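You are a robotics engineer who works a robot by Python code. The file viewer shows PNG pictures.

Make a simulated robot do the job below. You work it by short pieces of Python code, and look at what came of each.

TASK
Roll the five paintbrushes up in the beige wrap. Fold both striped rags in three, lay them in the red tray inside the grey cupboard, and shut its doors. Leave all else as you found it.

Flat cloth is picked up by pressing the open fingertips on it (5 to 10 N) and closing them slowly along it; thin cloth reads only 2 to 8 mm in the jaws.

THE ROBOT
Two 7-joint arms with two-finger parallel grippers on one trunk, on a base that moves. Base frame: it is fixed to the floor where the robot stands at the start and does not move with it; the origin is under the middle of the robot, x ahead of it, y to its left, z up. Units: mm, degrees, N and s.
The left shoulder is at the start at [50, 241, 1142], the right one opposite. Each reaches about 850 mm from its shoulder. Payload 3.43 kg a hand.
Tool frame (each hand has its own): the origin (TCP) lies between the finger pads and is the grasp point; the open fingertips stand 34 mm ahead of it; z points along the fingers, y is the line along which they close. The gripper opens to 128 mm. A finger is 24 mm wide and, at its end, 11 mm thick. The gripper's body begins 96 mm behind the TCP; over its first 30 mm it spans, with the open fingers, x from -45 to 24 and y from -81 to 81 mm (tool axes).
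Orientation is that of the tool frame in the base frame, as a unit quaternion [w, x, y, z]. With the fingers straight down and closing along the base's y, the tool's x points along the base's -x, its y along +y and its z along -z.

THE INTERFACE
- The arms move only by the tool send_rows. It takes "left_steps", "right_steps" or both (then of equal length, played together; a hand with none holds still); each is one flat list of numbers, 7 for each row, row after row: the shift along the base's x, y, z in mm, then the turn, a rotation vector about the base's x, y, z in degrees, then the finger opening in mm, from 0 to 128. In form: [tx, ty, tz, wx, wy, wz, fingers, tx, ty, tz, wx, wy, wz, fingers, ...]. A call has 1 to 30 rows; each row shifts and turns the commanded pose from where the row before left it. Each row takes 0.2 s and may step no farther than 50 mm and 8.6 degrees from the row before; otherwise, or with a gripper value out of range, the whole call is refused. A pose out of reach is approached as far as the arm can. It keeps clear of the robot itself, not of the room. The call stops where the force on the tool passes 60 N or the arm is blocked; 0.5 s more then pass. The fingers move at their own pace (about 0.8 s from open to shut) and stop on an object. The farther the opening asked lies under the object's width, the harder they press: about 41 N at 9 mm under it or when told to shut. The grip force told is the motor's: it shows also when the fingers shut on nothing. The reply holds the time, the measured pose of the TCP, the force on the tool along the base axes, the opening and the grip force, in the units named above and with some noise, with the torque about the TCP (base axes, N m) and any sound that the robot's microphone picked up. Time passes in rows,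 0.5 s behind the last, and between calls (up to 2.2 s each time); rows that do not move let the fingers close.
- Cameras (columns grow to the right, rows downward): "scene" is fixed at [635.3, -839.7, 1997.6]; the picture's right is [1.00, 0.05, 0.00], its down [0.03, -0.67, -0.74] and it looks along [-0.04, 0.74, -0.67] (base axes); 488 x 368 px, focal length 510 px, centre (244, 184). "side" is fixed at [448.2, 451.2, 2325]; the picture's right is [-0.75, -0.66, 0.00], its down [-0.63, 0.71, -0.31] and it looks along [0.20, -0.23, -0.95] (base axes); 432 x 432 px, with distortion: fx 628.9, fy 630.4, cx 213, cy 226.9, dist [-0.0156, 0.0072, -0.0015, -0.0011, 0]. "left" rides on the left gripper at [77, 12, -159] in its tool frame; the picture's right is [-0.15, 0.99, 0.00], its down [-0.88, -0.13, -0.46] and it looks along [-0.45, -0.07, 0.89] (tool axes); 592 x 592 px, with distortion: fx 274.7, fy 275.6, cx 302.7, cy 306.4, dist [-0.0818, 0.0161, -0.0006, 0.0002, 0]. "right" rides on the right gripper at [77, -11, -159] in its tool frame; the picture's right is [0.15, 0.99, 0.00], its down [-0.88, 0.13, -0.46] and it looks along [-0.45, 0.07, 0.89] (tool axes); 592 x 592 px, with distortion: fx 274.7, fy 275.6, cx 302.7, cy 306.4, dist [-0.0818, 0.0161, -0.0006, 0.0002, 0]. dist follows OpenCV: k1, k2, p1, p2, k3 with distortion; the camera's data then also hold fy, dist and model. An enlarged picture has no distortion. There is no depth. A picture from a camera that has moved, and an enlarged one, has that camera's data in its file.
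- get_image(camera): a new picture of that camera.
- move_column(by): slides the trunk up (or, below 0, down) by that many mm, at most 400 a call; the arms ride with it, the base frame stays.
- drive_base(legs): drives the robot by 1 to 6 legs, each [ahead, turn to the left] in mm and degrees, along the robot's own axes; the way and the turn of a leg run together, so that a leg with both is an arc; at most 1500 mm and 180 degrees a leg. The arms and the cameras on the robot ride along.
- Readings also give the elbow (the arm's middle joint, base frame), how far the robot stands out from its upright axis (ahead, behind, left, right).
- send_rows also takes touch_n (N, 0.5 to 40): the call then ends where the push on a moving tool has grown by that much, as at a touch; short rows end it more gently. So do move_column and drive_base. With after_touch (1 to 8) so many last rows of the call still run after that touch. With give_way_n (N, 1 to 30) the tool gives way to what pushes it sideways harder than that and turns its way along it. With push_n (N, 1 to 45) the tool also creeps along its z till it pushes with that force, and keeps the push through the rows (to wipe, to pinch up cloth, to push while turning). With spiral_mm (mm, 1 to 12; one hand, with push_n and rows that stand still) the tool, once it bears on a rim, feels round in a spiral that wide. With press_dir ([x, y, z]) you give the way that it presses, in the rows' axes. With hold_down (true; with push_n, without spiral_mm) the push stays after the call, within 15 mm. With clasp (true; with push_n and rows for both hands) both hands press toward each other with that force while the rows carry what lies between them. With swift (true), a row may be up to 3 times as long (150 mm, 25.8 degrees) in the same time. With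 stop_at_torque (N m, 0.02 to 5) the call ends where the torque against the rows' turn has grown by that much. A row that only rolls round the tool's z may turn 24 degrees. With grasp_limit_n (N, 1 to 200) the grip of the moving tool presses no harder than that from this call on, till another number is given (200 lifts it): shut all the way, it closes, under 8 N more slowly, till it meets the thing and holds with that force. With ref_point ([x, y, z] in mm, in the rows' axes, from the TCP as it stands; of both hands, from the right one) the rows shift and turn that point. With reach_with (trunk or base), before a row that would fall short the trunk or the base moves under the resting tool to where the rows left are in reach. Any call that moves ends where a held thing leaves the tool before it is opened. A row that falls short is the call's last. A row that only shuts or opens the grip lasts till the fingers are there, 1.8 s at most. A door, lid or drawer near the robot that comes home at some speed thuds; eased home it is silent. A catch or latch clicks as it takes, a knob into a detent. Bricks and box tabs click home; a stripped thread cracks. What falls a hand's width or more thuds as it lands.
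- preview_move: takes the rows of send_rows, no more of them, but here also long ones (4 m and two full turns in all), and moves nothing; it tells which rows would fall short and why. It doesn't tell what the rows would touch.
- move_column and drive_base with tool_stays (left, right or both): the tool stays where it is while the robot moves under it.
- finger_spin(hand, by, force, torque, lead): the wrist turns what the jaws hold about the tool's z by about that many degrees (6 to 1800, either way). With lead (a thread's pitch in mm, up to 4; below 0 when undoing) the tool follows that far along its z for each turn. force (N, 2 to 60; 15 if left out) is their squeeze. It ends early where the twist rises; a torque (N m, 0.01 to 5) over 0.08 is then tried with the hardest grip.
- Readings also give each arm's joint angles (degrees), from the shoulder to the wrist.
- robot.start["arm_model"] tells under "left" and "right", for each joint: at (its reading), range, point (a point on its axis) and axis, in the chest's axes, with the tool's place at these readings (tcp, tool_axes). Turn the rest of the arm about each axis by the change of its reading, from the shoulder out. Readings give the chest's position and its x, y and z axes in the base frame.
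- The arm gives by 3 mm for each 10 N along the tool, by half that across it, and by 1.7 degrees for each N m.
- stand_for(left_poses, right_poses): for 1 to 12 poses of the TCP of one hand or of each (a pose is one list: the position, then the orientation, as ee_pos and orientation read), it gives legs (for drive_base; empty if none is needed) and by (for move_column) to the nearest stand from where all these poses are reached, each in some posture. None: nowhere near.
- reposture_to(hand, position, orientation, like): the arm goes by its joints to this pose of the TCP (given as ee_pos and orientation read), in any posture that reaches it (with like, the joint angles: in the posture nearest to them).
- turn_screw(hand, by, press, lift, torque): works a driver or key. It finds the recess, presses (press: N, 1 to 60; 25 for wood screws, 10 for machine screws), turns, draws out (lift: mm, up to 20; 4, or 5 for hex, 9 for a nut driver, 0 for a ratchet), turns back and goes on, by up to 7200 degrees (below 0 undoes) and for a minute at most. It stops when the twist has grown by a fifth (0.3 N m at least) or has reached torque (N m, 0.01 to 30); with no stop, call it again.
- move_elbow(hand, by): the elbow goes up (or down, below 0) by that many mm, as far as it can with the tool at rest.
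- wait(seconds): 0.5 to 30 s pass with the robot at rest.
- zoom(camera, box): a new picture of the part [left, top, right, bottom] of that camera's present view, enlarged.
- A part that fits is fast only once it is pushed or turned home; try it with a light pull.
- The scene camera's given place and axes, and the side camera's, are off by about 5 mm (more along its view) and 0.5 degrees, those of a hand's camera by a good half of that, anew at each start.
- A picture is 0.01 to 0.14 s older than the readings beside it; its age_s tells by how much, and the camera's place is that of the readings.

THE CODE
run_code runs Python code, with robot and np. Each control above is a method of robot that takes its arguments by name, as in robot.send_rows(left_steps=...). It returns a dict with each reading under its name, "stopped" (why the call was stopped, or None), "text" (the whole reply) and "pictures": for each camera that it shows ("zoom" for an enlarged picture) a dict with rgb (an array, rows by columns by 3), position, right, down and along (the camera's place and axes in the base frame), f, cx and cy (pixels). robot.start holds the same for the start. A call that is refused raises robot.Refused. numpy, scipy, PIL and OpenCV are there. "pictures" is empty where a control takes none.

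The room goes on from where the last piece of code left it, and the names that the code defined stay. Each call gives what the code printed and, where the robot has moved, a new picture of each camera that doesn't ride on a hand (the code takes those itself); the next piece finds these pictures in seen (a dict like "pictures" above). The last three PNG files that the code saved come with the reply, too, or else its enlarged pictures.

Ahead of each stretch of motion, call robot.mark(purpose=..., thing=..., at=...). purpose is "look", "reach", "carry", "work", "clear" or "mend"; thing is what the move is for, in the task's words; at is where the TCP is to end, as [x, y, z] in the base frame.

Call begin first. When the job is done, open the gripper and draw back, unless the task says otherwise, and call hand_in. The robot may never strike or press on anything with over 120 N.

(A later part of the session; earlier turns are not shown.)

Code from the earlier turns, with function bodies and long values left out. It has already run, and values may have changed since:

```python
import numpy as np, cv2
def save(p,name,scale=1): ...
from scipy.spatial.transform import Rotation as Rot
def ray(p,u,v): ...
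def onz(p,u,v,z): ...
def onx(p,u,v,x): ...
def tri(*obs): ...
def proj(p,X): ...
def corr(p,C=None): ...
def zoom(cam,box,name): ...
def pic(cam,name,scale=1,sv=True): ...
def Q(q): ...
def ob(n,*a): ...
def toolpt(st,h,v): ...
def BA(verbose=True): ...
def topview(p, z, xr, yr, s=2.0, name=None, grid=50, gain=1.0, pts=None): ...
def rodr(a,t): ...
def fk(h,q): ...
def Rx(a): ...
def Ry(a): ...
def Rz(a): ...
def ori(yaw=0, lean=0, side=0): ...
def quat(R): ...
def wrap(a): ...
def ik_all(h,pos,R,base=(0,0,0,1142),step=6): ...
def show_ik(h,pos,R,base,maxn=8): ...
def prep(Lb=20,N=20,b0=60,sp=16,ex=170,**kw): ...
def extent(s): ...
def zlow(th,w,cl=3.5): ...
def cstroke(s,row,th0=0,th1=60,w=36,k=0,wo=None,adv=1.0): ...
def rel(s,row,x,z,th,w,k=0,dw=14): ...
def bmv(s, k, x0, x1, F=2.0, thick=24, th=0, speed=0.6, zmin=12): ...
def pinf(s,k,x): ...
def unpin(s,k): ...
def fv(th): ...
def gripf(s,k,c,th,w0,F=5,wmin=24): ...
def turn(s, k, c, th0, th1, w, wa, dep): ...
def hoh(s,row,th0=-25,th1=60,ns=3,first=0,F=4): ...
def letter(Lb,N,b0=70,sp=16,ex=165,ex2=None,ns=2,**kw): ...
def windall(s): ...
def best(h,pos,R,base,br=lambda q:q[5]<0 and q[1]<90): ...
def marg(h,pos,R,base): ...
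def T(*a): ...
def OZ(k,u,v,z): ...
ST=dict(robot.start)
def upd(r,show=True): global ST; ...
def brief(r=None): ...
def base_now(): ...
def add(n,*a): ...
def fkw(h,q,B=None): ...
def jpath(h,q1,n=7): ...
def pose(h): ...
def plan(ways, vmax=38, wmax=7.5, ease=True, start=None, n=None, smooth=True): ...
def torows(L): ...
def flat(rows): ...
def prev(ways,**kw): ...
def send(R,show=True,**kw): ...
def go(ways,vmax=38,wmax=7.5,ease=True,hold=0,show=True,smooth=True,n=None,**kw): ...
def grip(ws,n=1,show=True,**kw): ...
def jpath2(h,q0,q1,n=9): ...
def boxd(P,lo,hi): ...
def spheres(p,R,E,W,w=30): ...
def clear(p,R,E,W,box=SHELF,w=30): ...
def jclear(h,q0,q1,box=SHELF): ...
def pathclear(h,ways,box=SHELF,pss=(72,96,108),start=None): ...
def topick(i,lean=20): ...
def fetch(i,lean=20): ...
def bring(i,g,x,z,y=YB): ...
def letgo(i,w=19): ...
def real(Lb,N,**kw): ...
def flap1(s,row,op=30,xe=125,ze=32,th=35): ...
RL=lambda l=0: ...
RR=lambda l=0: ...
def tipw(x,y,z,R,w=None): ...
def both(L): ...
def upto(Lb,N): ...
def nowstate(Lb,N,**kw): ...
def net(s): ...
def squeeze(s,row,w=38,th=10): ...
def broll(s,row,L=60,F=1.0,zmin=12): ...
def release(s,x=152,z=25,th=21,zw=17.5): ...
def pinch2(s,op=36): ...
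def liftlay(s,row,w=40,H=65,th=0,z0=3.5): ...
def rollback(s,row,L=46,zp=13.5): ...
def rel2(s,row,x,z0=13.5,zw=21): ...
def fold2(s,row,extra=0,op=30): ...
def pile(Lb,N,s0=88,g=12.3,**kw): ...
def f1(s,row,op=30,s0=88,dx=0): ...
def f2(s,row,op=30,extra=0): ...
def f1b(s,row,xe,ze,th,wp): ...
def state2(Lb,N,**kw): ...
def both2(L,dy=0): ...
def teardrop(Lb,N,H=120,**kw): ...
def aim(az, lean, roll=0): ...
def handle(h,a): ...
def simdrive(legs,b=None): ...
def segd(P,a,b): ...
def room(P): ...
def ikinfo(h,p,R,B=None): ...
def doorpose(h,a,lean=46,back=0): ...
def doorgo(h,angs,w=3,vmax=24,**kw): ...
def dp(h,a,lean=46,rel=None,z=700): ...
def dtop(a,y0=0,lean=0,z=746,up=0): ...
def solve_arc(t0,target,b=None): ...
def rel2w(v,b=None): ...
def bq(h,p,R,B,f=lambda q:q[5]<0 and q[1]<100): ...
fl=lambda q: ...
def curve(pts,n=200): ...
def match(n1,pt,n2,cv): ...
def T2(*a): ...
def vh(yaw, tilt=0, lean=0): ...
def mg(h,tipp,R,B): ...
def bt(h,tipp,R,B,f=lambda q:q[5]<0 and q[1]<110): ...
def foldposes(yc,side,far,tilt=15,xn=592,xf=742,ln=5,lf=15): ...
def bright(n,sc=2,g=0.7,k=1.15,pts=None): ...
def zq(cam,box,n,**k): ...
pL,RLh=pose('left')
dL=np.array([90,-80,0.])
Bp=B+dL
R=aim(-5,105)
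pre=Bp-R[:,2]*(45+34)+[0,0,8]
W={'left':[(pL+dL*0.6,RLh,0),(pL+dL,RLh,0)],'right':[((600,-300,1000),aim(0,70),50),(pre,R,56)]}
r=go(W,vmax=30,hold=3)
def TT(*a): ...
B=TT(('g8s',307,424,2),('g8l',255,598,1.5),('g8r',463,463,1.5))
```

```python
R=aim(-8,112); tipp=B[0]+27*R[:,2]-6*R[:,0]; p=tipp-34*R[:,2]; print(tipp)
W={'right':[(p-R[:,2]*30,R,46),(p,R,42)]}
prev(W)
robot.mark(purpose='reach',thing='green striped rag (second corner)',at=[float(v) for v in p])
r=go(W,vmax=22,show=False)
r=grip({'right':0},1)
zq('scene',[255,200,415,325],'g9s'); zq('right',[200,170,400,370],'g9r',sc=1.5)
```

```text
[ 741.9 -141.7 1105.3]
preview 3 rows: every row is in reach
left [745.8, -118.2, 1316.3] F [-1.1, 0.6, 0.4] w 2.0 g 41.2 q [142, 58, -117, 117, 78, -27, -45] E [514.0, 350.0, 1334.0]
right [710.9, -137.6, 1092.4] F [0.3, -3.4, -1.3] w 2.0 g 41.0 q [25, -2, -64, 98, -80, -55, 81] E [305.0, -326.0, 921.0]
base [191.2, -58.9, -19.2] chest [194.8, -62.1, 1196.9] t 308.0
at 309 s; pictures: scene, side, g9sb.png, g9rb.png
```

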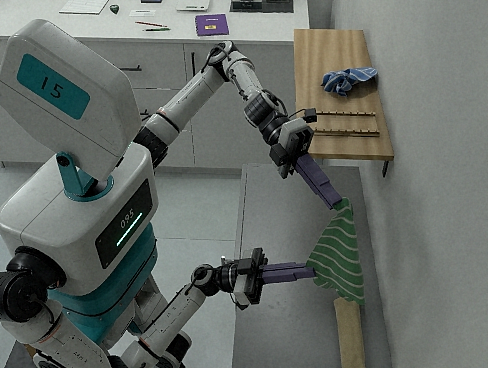

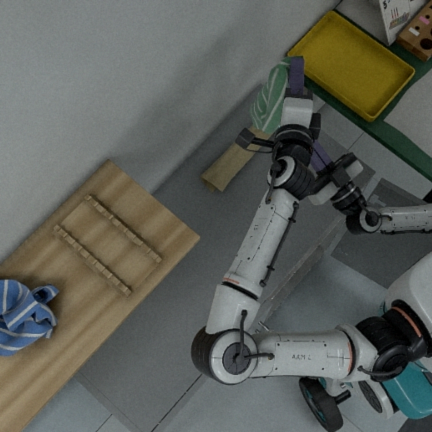

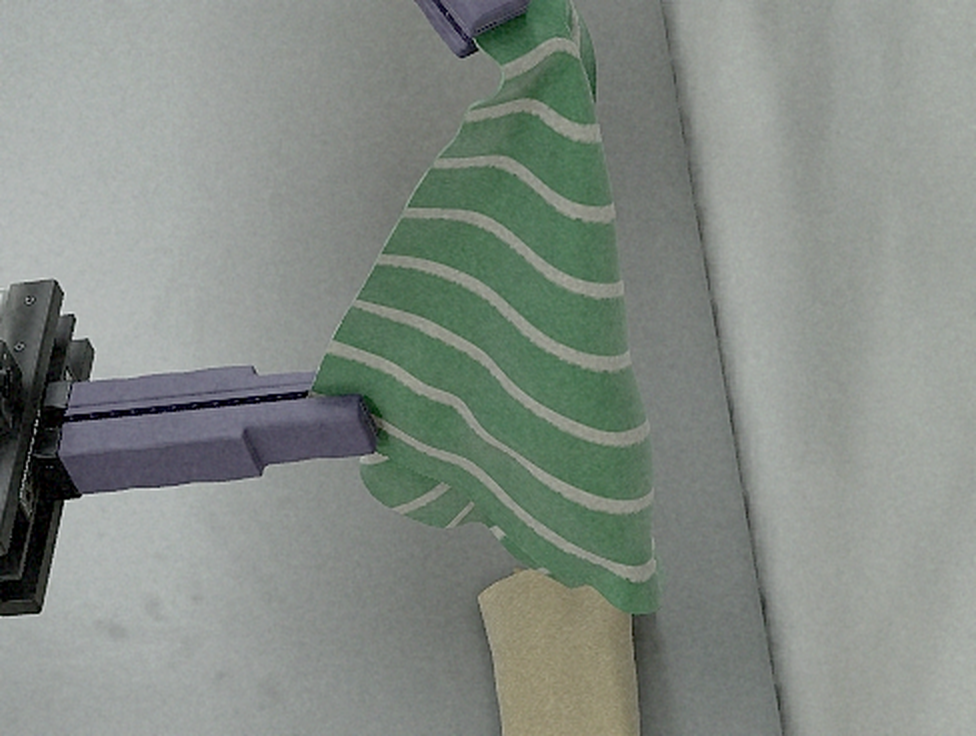

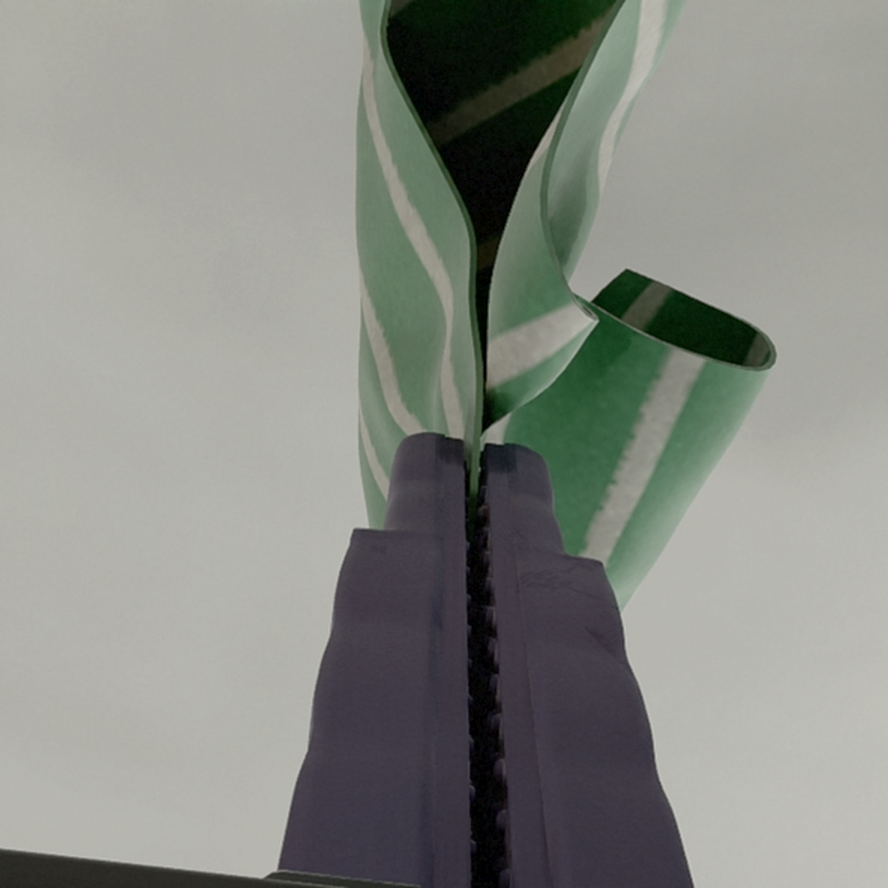

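```python
from scipy.spatial.transform import Slerp
EX={'left':np.array([-12,0,34.]),'right':np.array([-12,0,12.])}
def ex(h): return toolpt(ST,h,EX[h])
def wp(h,e,R,w=0): return (np.array(e,float)-R@EX[h],R,w)
def sl(R0,R1,t): return Slerp([0,1],Rot.from_matrix([R0,R1]))(t).as_matrix()
print(ex('left'),ex('right'),np.linalg.norm(ex('left')-ex('right')))
RL0,RR0=pose('left')[1],pose('right')[1]; RL1,RR1=aim(-97,58),aim(90,30)
W={'left':[],'right':[]}
for t,c,d,L in [(0.33,(720,-170,1185),(0.12,0.5,0.86),190),(0.67,(680,-190,1155),(0.05,0.87,0.49),188),(1,(625,-198,1120),(0,1,0),190)]:
    d=np.array(d,float); d/=np.linalg.norm(d); c=np.array(c,float)
    W['left'].append(wp('left',c+d*L/2,sl(RL0,RL1,t))); W['right'].append(wp('right',c-d*L/2,sl(RR0,RR1,t)))
def exdist(W,**k):
    P=plan(W,**k); 
    return [round(float(np.linalg.norm((a[0]+a[1]@EX['left'])-(b[0]+b[1]@EX['right']))),0) for a,b in zip(P['left'],P['right'])]
print(exdist(W))
W2={h:W[h]+[wp(h,(548,y,z),R) for z in (1105,1010)]+[wp(h,(680,y,960),R),wp(h,(785,y,835),R)] for h,y,R in [('left',-102,RL1),('right',-294,RR1)]}
prev(W); prev(W2)
```

```text
[ 754.9 -152.1 1308.2] [ 717.5 -138.5 1108. ] 204.15041929882923
[204.0, 201.0, 196.0, 192.0, 191.0, 190.0, 190.0, 190.0, 190.0, 190.0, 189.0, 189.0, 188.0, 187.0, 187.0, 187.0, 188.0, 189.0, 190.0]
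preview 18 rows: every row is in reach
preview 30 rows: right hand would fall short: row 29, 30 (row 29: the arm is stretched; short by 39.0 mm and 0.0 degrees; no clear posture reaches the last pose from here; it does with the base 100.0 mm ahead and 0.0 to the left; it does with the tool turned by [0.0, -26.0, -15.0] degrees about the base axes; with reach_with the robot looks for a place from which the rows are in reach)
at 309 s; pictures: scene, side
```

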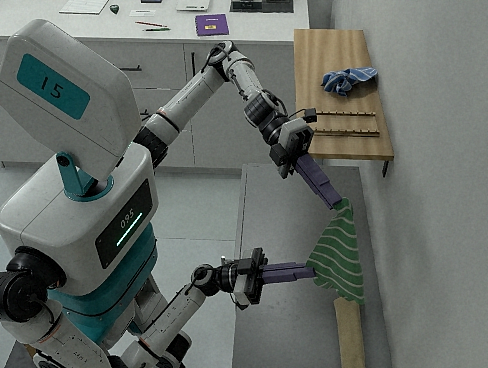

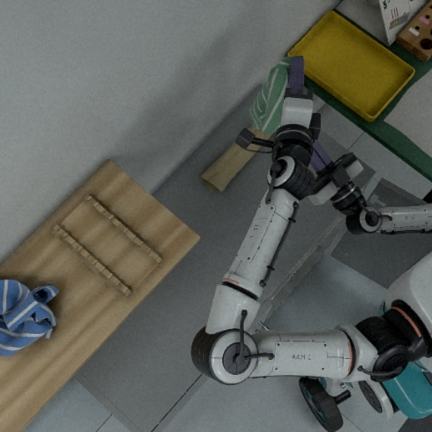

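```python
robot.mark(purpose='work',thing='green striped rag',at=[625,-300,1130])
r=go(W,hold=2); print(r['stopped'])
zq('scene',[170,210,390,368],'g10s'); pic('left','g10l',1); pic('right','g10r',1)
```

```text
left [628.7, -68.0, 1128.9] F [-0.3, 1.0, 1.7] w 2.0 g 41.1 q [124, 73, -117, 120, 142, -44, -50] E [506.0, 393.0, 1250.0]
right [624.7, -309.2, 1125.1] F [2.0, -0.7, -1.3] w 2.0 g 40.6 q [110, 34, -97, 80, 132, -84, -64] E [348.0, -539.0, 1287.0]
base [191.2, -58.9, -19.2] chest [194.7, -62.1, 1196.8] t 313.3
None
at 314 s; pictures: scene, side, g10sb.png, g10l.png, g10r.png
```

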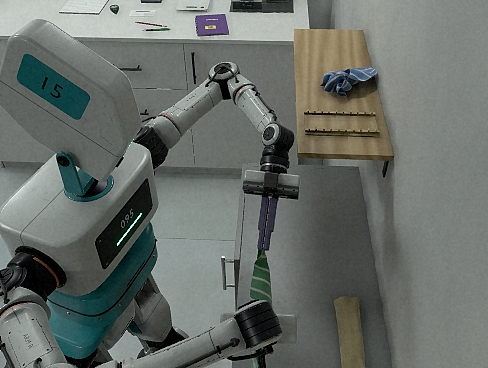

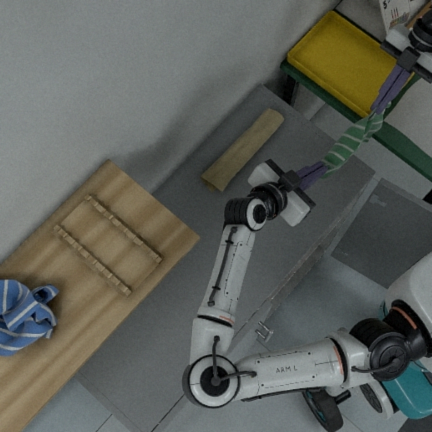

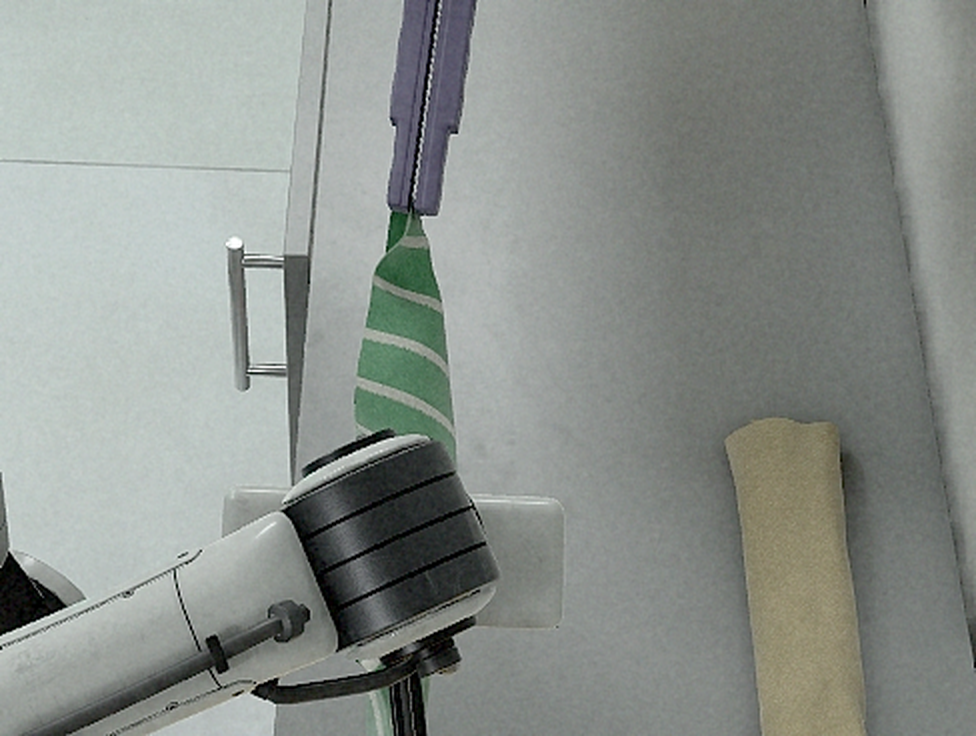

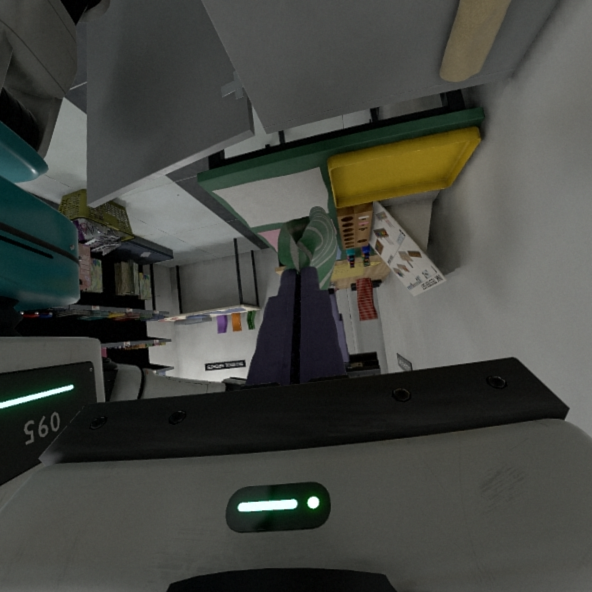

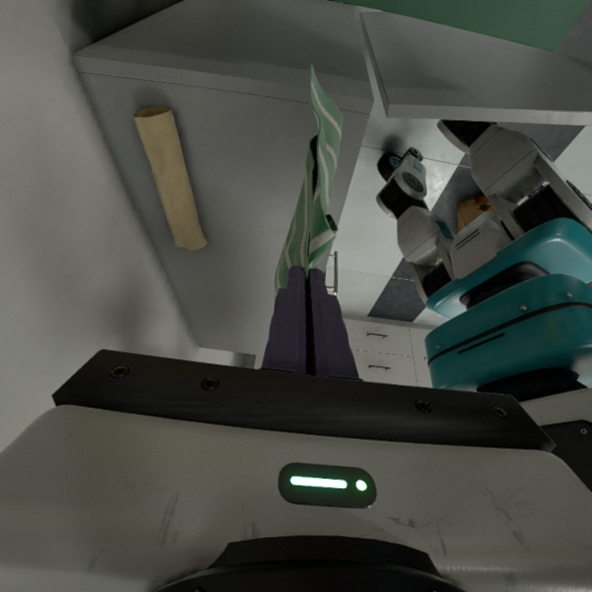

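```python
zq('right',[240,170,380,310],'g11r',sc=1.7); zq('side',[310,80,420,190],'g11d'); zq('right',[190,50,430,290],'g11r2',sc=1.5)
```

```text
at 315 s; pictures: g11rb.png, g11db.png, g11r2b.png
```

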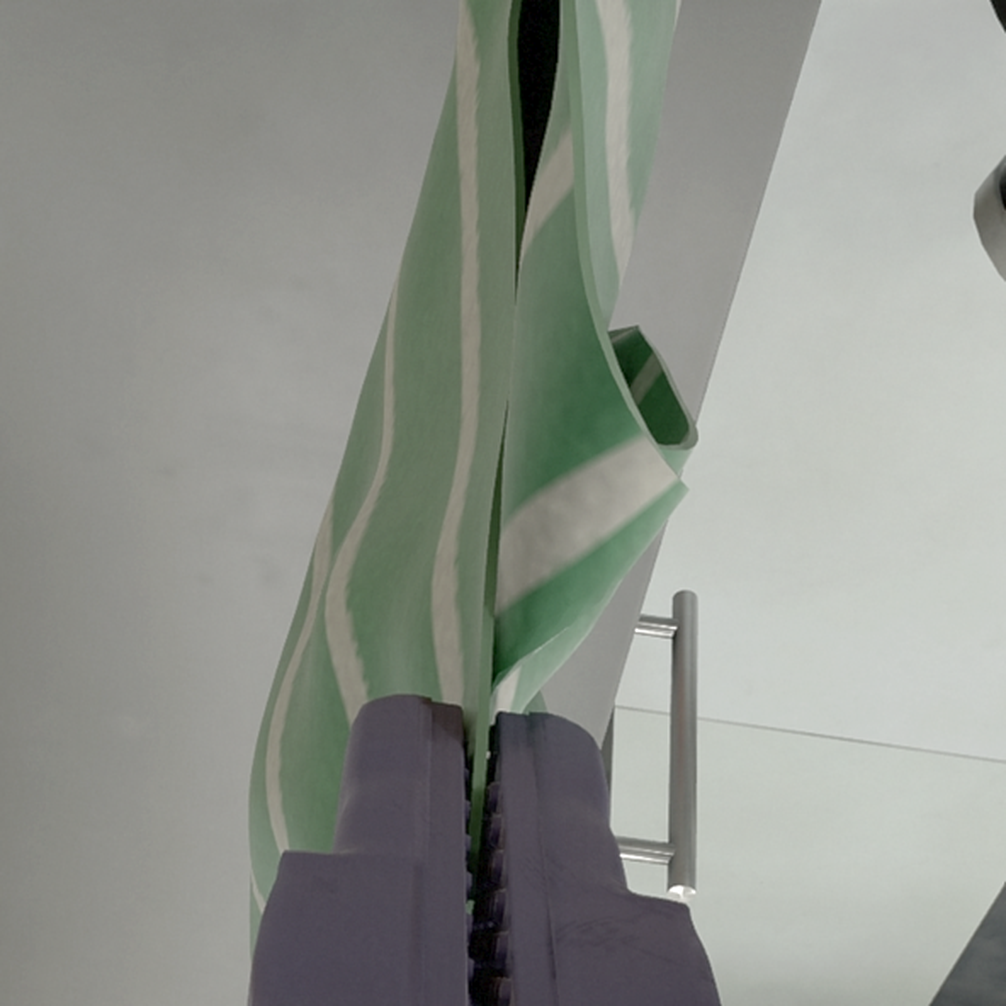

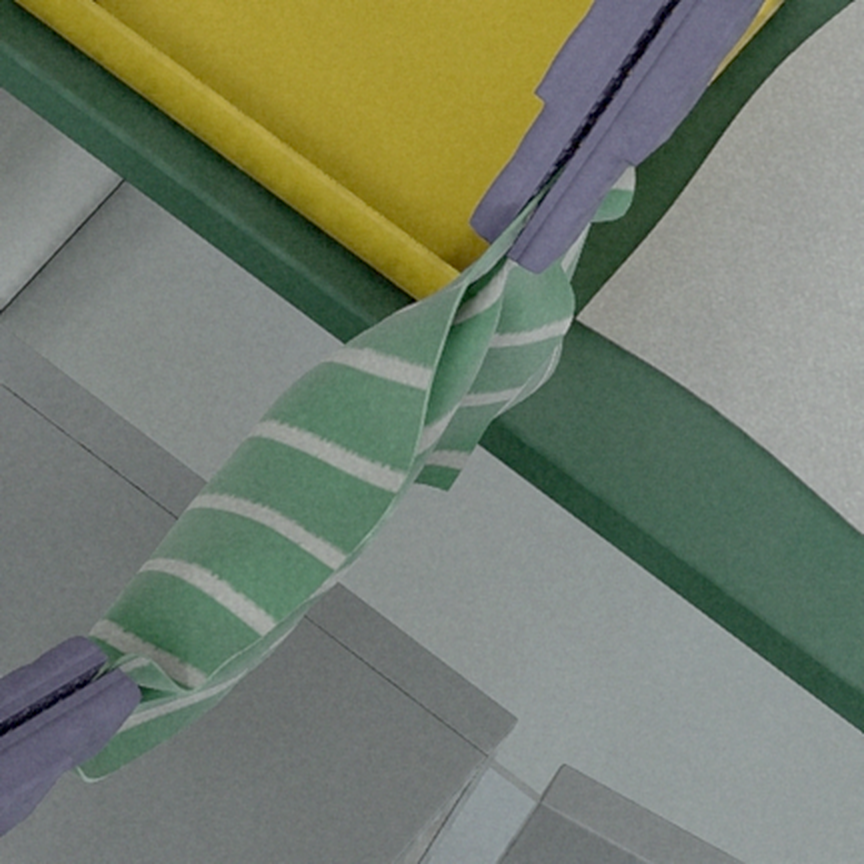

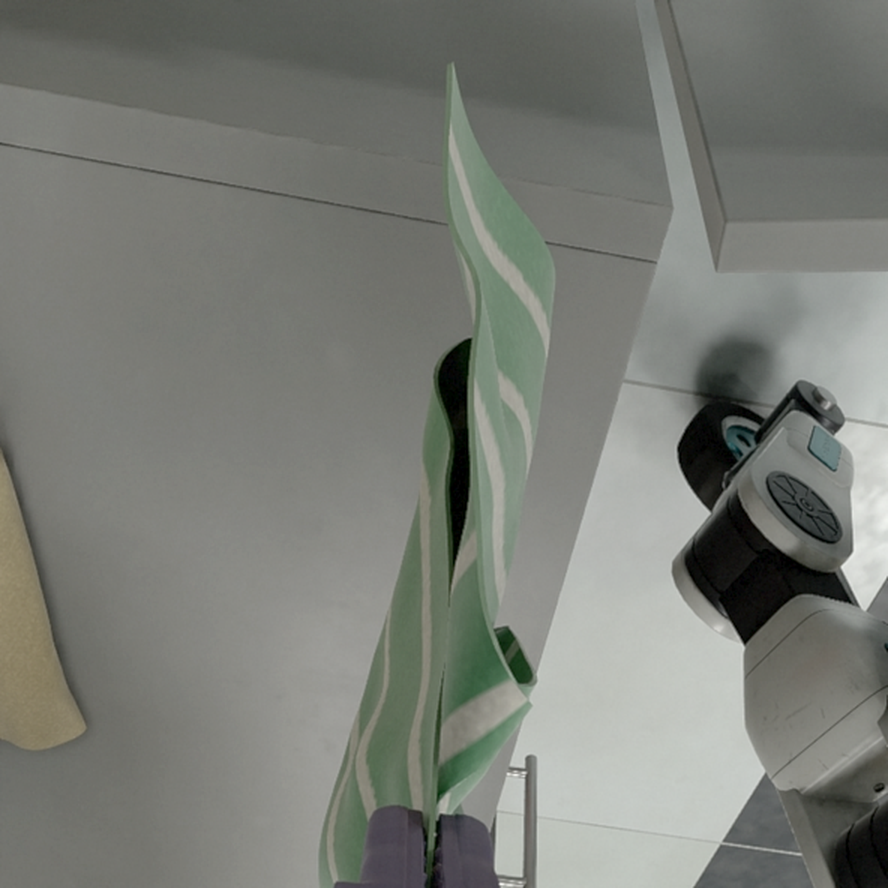

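```python
Wb={h:[W[h][1],W[h][0]] for h in W}
pR0=np.array([710.9,-137.6,1094.4]); pL0=np.array([745.8,-118.2,1316.3])
Wb['left'].append((pL0,RL0,0)); Wb['right'].append((pR0,RR0,0))
print(exdist(Wb))
robot.mark(purpose='mend',thing='green striped rag (second corner)',at=[703,-137,1090])
r=go(Wb,hold=2,show=False); print(r['stopped'])
p,R=pose('right'); d=-R[:,2]*4+np.array([0,0,-1.2])
r=send({'right':[[0,0,0,0,0,0,16],[0,0,0,0,0,0,16],list(d)+[0,0,0,16],list(d)+[0,0,0,16]]})
zq('right',[230,170,390,330],'g12r',sc=1.5); zq('scene',[255,200,415,325],'g12s')
```

```text
[190.0, 189.0, 188.0, 187.0, 187.0, 187.0, 188.0, 189.0, 189.0, 190.0, 190.0, 190.0, 190.0, 190.0, 190.0, 192.0, 195.0, 199.0, 202.0]
None
left [745.8, -118.1, 1315.7] F [-2.6, 1.5, 0.2] w 2.0 g 40.7 q [143, 58, -118, 118, 78, -26, -44] E [513.0, 351.0, 1335.0]
right [703.8, -136.3, 1088.2] F [2.5, -4.1, 0.1] w 16.0 g 0.1 q [27, 0, -67, 99, -79, -58, 82] E [310.0, -338.0, 925.0]
base [191.2, -58.9, -19.2] chest [194.7, -62.1, 1197.0] t 321.3
at 322 s; pictures: scene, side, g12rb.png, g12sb.png
```

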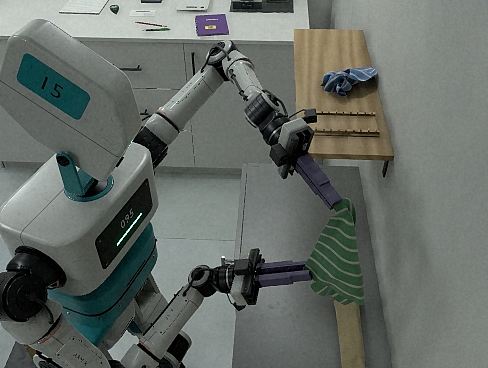

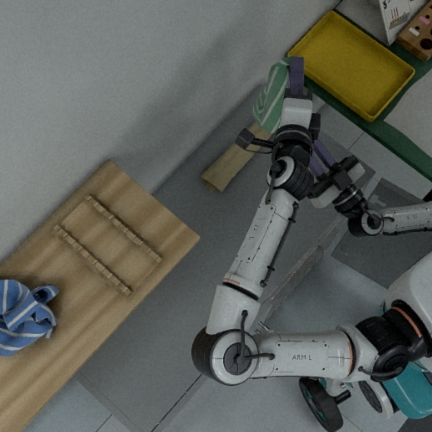

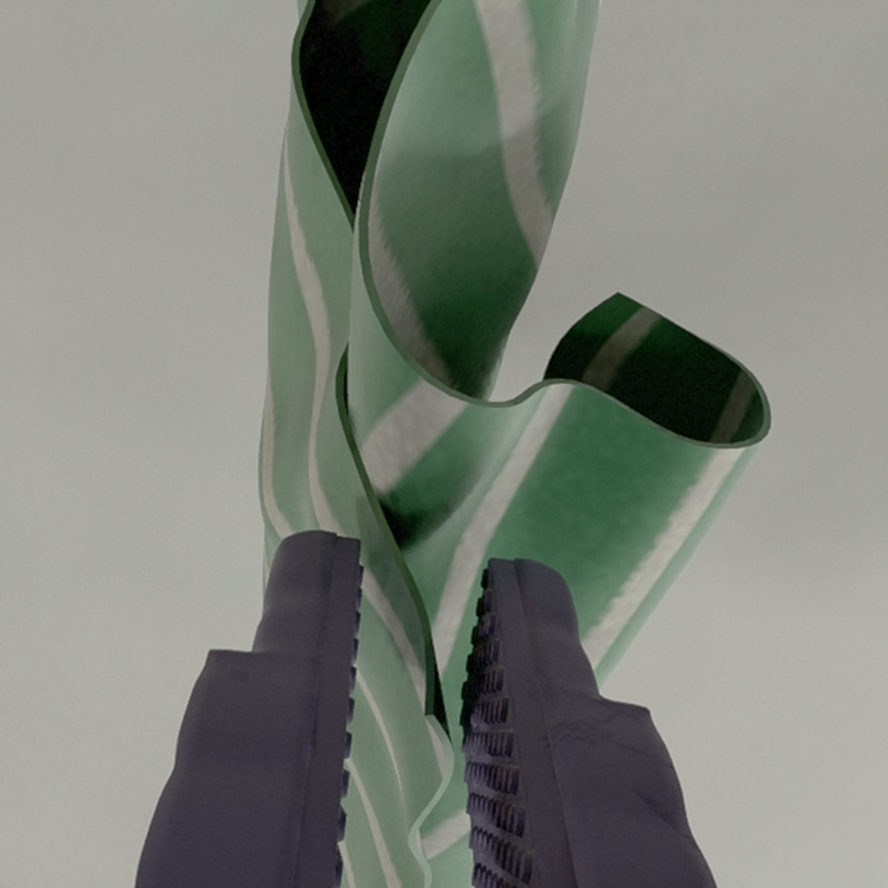

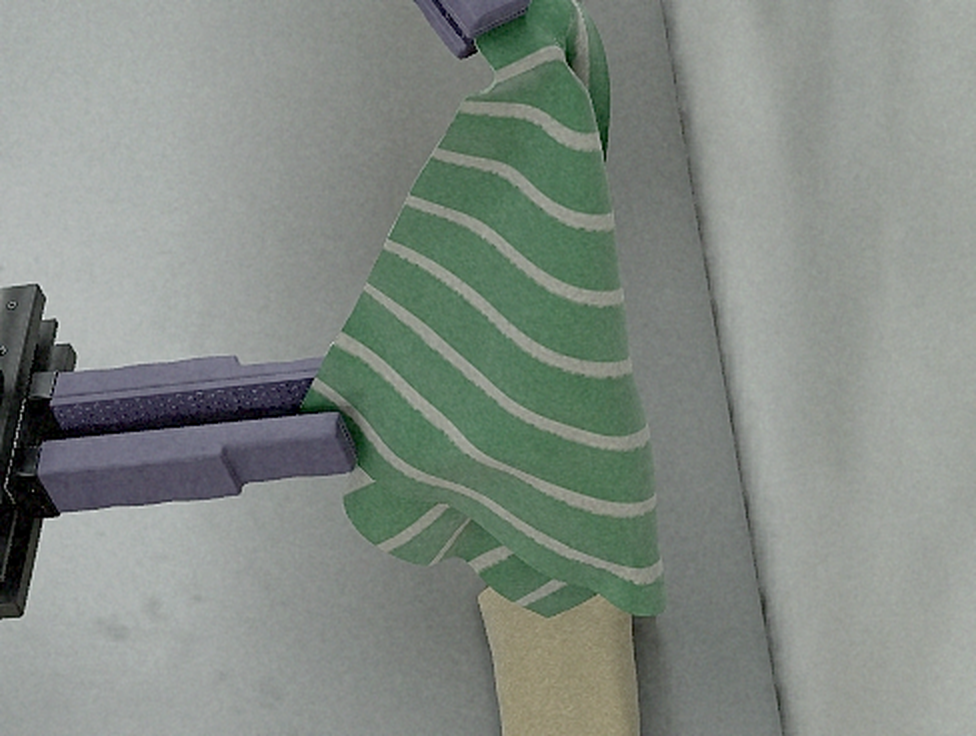

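```python
zq('left',[0,240,160,400],'g12l',sc=1.5)
p,R=pose('right')
X,e=TT(('g12s',319,380,2),('g12r',447,768,1.5)); print('s8 end',X,e,np.round(R.T@(X-p),1))
X,e=TT(('g12s',295,420,2),('g12r',428,715,1.5)); print('B',X,e,np.round(R.T@(X-p),1))
```

```text
s8 end [ 721.9 -132.5 1111.2] [0.9, 0.9] [-14.9   6.1  24.8]
B [ 713.9 -136.7 1092.9] [1.4, 1.4] [-0.6  0.9 11.1]
at 322 s; pictures: g12lb.png
```

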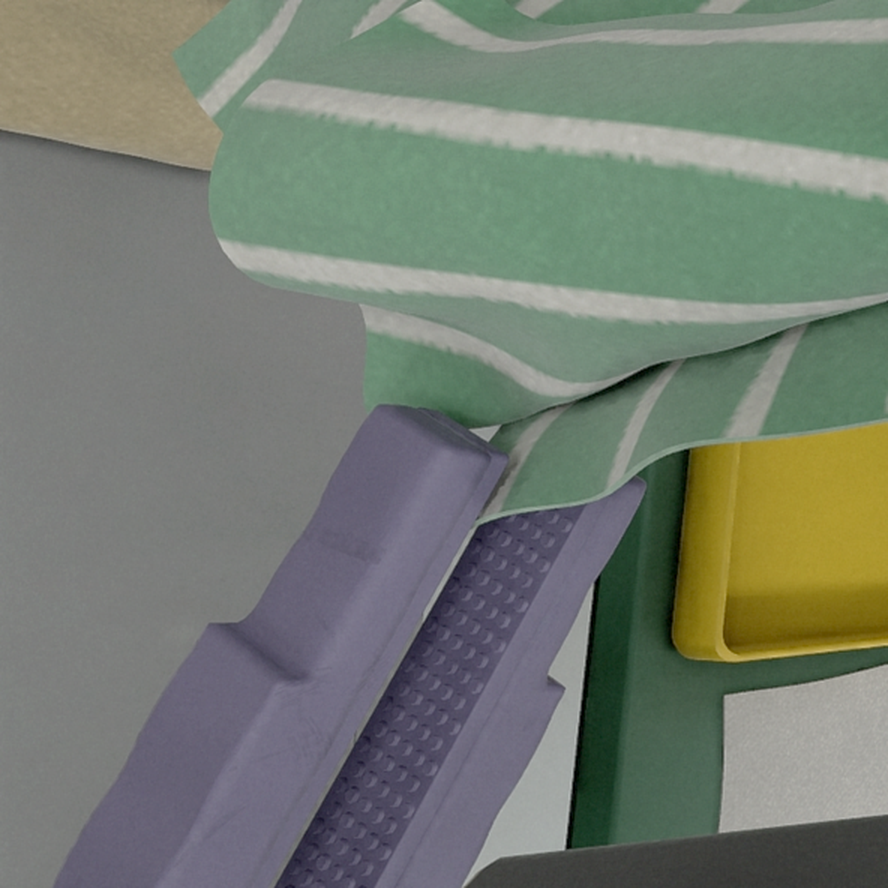

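```python
robot.mark(purpose='mend',thing='green striped rag (second corner)',at=[704,-136,1088])
r=grip({'right':0},1)
zq('left',[0,240,160,400],'g13l',sc=1.2); zq('right',[230,170,390,330],'g13r',sc=1.2)
```

```text
left [745.8, -118.1, 1315.7] F [-2.2, 1.6, -0.2] w 2.0 g 41.1 q [143, 58, -118, 118, 78, -26, -44] E [513.0, 351.0, 1335.0]
right [703.2, -136.2, 1088.2] F [2.7, -3.9, 0.2] w 2.0 g 41.5 q [27, 0, -67, 99, -79, -58, 82] E [309.0, -338.0, 925.0]
base [191.2, -58.9, -19.2] chest [194.7, -62.1, 1197.0] t 323.2
at 324 s; pictures: scene, side, g13lb.png, g13rb.png
```

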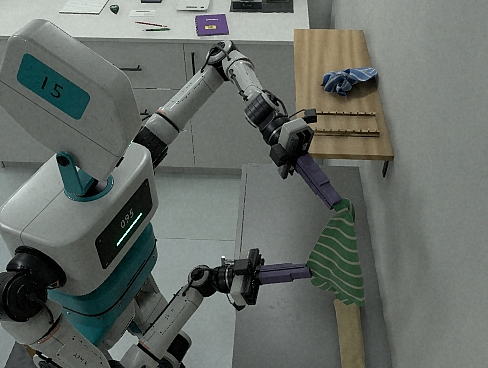

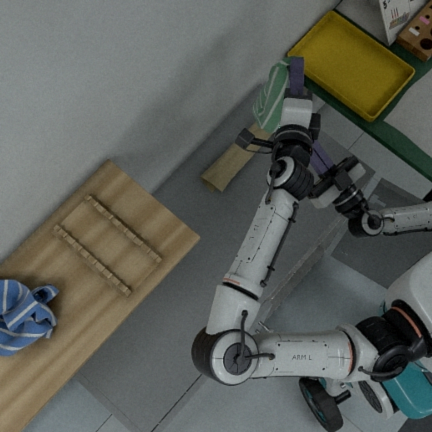

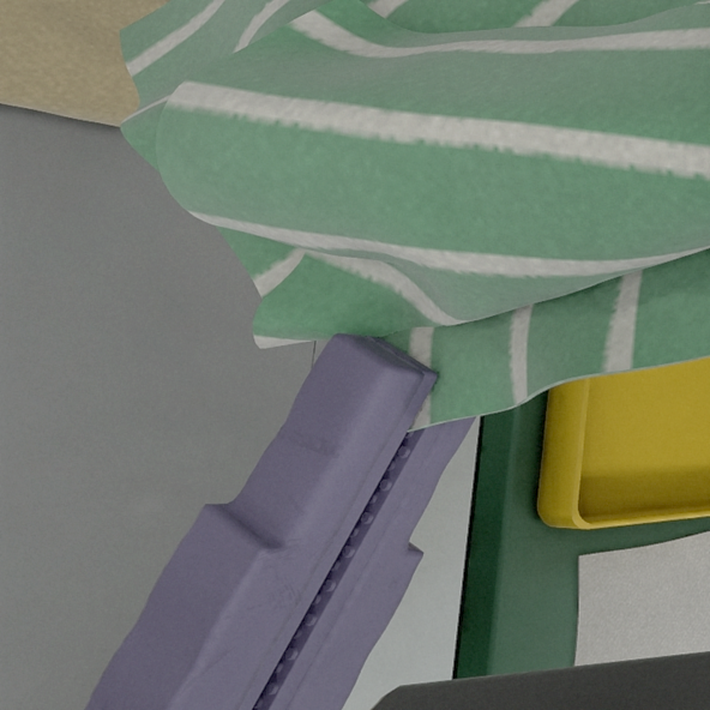

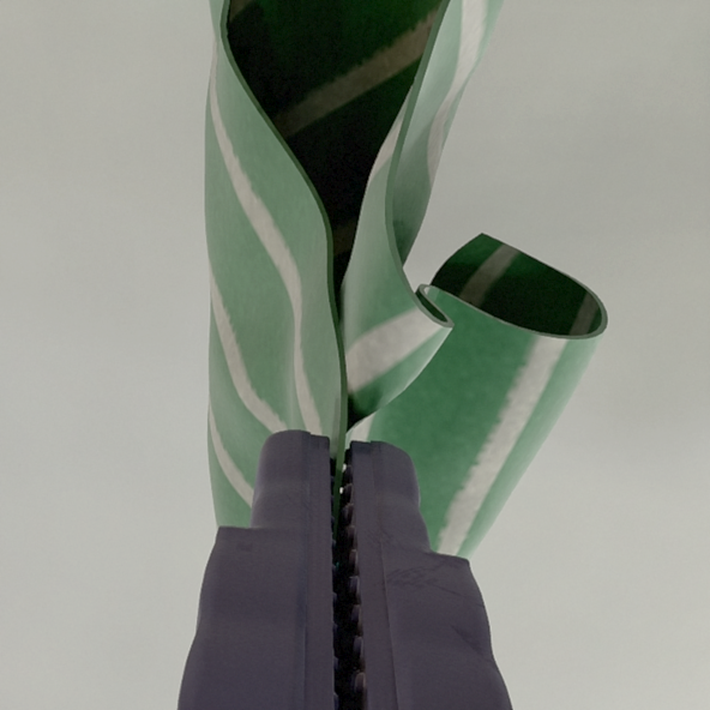

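```python
p,R=pose('right')
for a,b in [((460,322),(350,425)),((430,312),(350,425)),((400,335),(350,425)),((255,345),(450,325)),((300,255),(425,288))]:
    X,e=TT(('g13l',*a,1.2),('g13r',*b,1.2)); print(a,b,X,e,np.round(R.T@(X-p),1))
zq('right',[270,215,350,295],'g14r',sc=1.5,g=0.55); zq('left',[50,275,130,355],'g14l',sc=1.5,g=0.6); zq('scene',[295,245,345,300],'g14s',sc=2)
```

```text
(460, 322) (350, 425) [ 745.4 -144.9 1096.5] [5.4, 5.4] [ 8.3 -3.  43. ]
(430, 312) (350, 425) [ 746.  -142.6 1094.1] [2.2, 2.2] [10.7 -0.6 42.3]
(400, 335) (350, 425) [ 739.7 -141.5 1088.1] [1.3, 1.3] [13.9 -0.3 34.2]
(255, 345) (450, 325) [ 735.7 -128.8 1061.1] [0.2, 0.2] [36.7 11.8 18.9]
(300, 255) (425, 288) [ 757.4 -132.6 1068.9] [1.2, 1.2] [37.7 10.9 42.2]
at 324 s; pictures: g14rb.png, g14lb.png, g14sb.png
```

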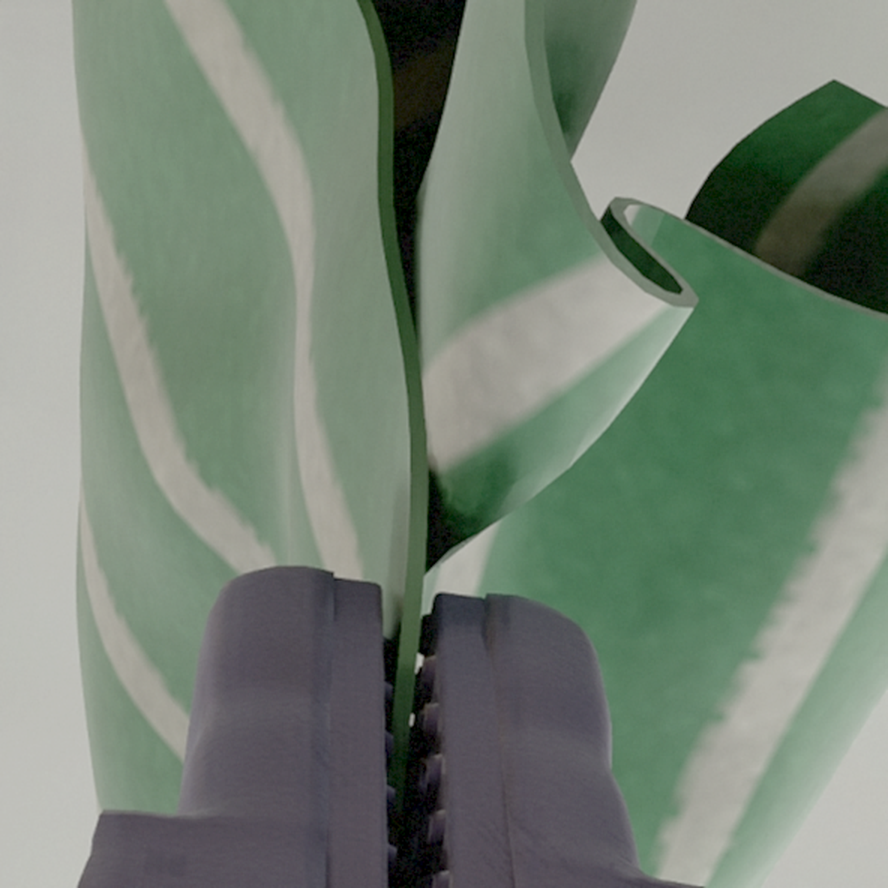

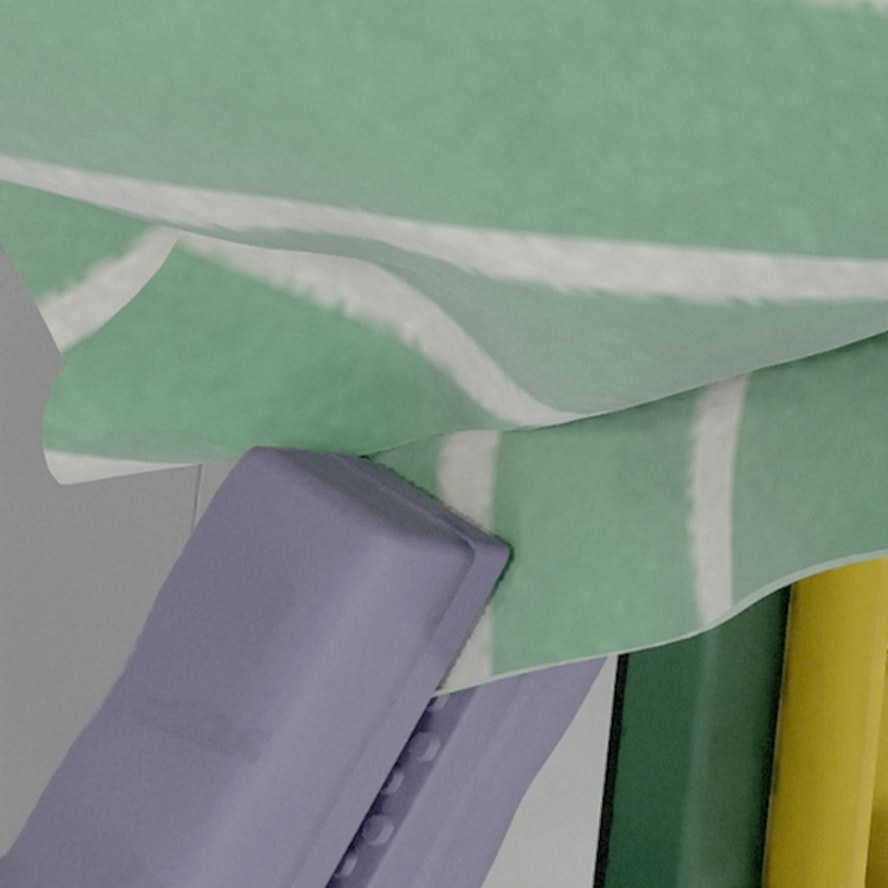

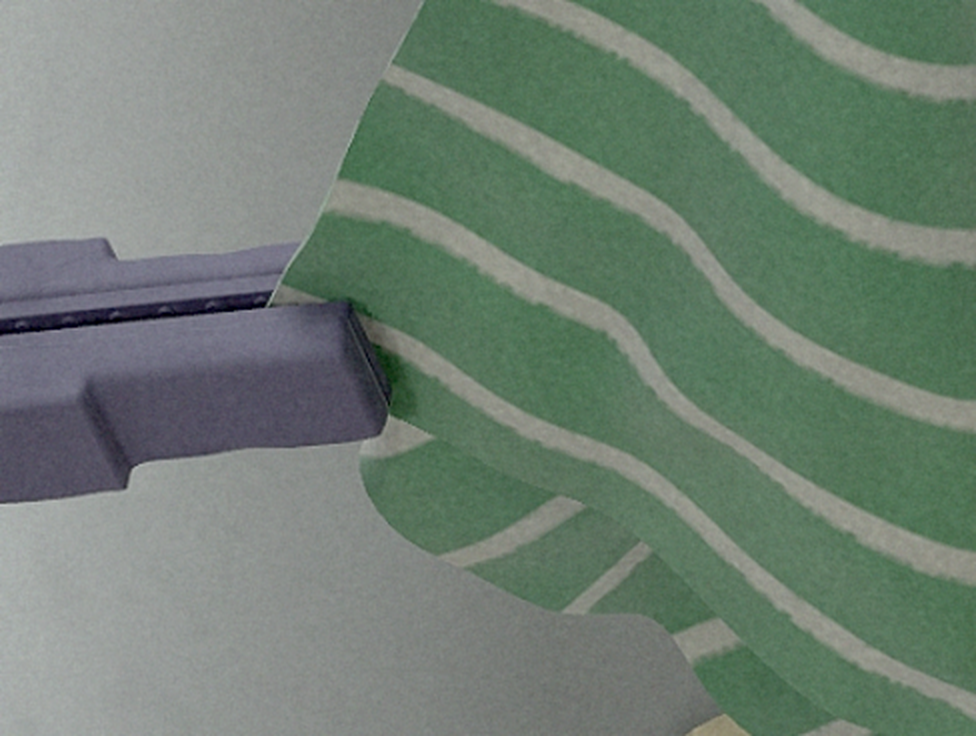

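```python
EX['right']=np.array([-12,0,22.])
RL0,RR0=pose('left')[1],pose('right')[1]; RL1,RR1=aim(-97,58),aim(90,35)
W={'left':[],'right':[]}
for t,c,d,L in [(0.3,(720,-172,1190),(0.12,0.5,0.86),193),(0.67,(680,-190,1155),(0.05,0.87,0.49),191),(1,(625,-198,1120),(0,1,0),193)]:
    d=np.array(d,float); d/=np.linalg.norm(d); c=np.array(c,float)
    W['left'].append(wp('left',c+d*L/2,sl(RL0,RL1,t))); W['right'].append(wp('right',c-d*L/2,sl(RR0,RR1,t)))
W1={h:W[h][:1] for h in W}; print(exdist(W1))
robot.mark(purpose='work',thing='green striped rag',at=[625,-310,1130])
r=go(W1,hold=1); print(r['stopped'])
zq('right',[200,120,420,340],'g15r',sc=1.4); zq('left',[40,160,300,420],'g15l',sc=1.4)
```

```text
[204.0, 199.0, 193.0, 189.0, 188.0, 191.0, 193.0]
left [726.6, -89.6, 1283.2] F [-2.9, 1.9, 0.9] w 2.0 g 40.5 q [142, 62, -116, 114, 111, -36, -57] E [506.0, 367.0, 1319.0]
right [689.0, -231.2, 1095.4] F [0.6, -2.8, -1.3] w 2.0 g 40.7 q [48, 40, -65, 124, -13, -37, 54] E [283.0, -542.0, 1034.0]
base [191.2, -58.9, -19.2] chest [194.8, -62.0, 1197.2] t 326.1
None
at 327 s; pictures: scene, side, g15rb.png, g15lb.png
```

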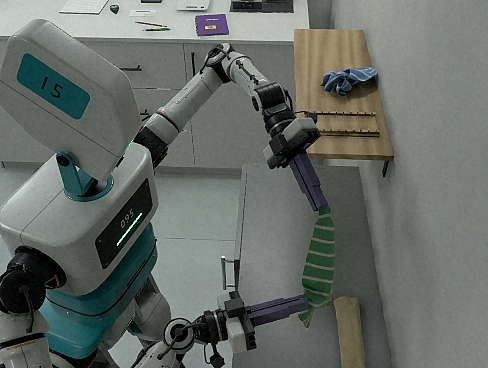

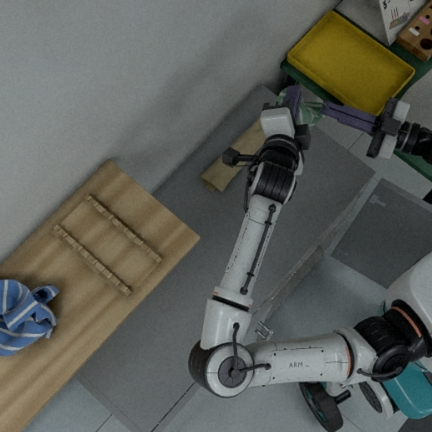

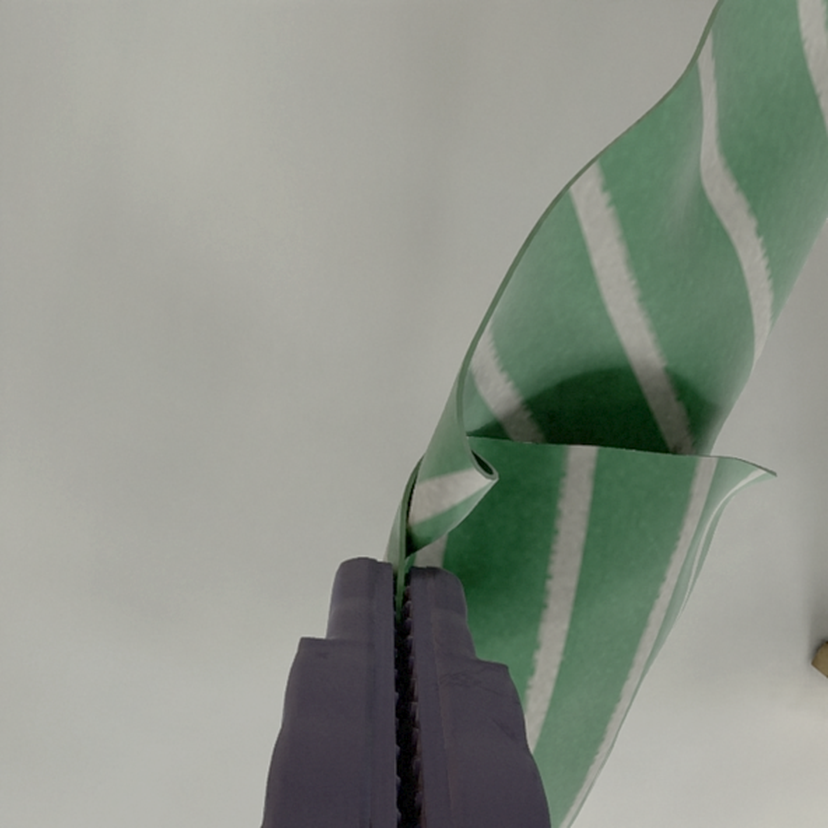

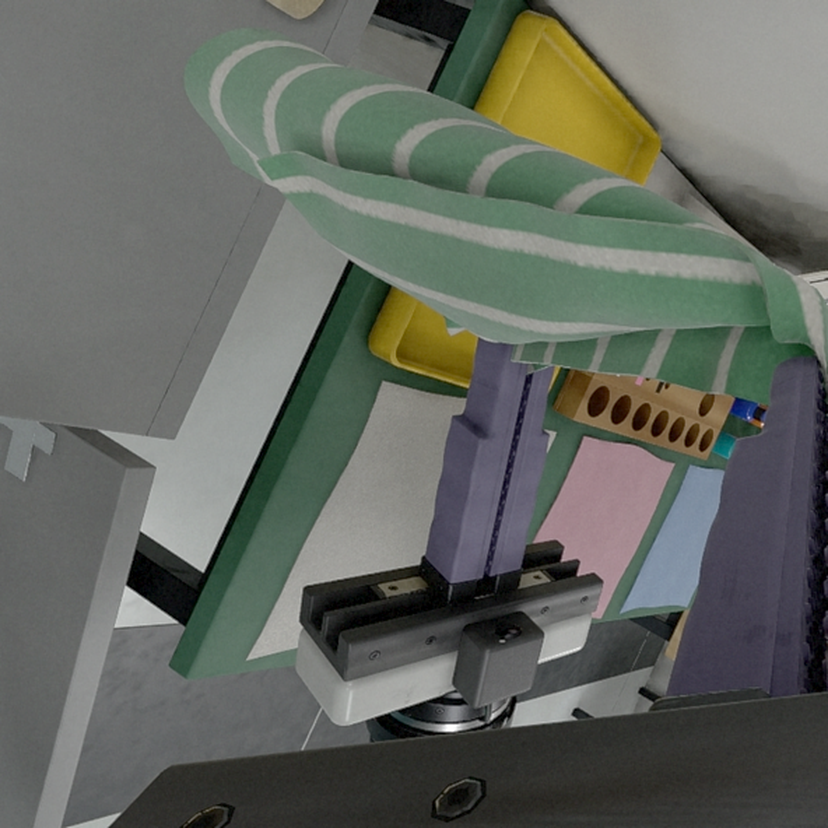

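```python
pR0=np.array([703.2,-136.2,1088.2]); pL0=np.array([745.8,-118.1,1315.7])
robot.mark(purpose='mend',thing='green striped rag (second corner)',at=[698,-136,1087])
r=go({'left':[(pL0,RL0,0)],'right':[(pR0,RR0,0)]},hold=1,show=False); print(r['stopped'])
Bc=pR0+RR0@np.array([-0.6,0,11.1]); R=aim(-10,122); p=Bc-R@np.array([3,0,18.])+[0,-1.5,0]; print(Bc,p)
grip({'right':18},1,show=False)
r=go({'right':[(p,R,18)]},vmax=8,wmax=4,hold=2)
zq('right',[250,195,370,315],'g16r',sc=1.4,g=0.6); zq('left',[30,255,150,375],'g16l',sc=1.4,g=0.6); zq('scene',[290,240,350,300],'g16s',sc=2)
```

```text
None
[ 713.2 -137.5 1092.9] [ 696.6 -136.1 1085.9]
left [745.6, -117.8, 1315.4] F [-2.0, 1.5, -0.5] w 2.0 g 40.5 q [144, 58, -119, 117, 79, -25, -45] E [512.0, 351.0, 1336.0]
right [696.1, -135.7, 1086.2] F [2.3, -3.7, -1.0] w 18.0 g 0.0 q [27, -1, -69, 91, -95, -61, 96] E [310.0, -332.0, 923.0]
base [191.2, -58.9, -19.2] chest [194.7, -62.1, 1196.1] t 330.6
at 332 s; pictures: scene, side, g16rb.png, g16lb.png, g16sb.png
```

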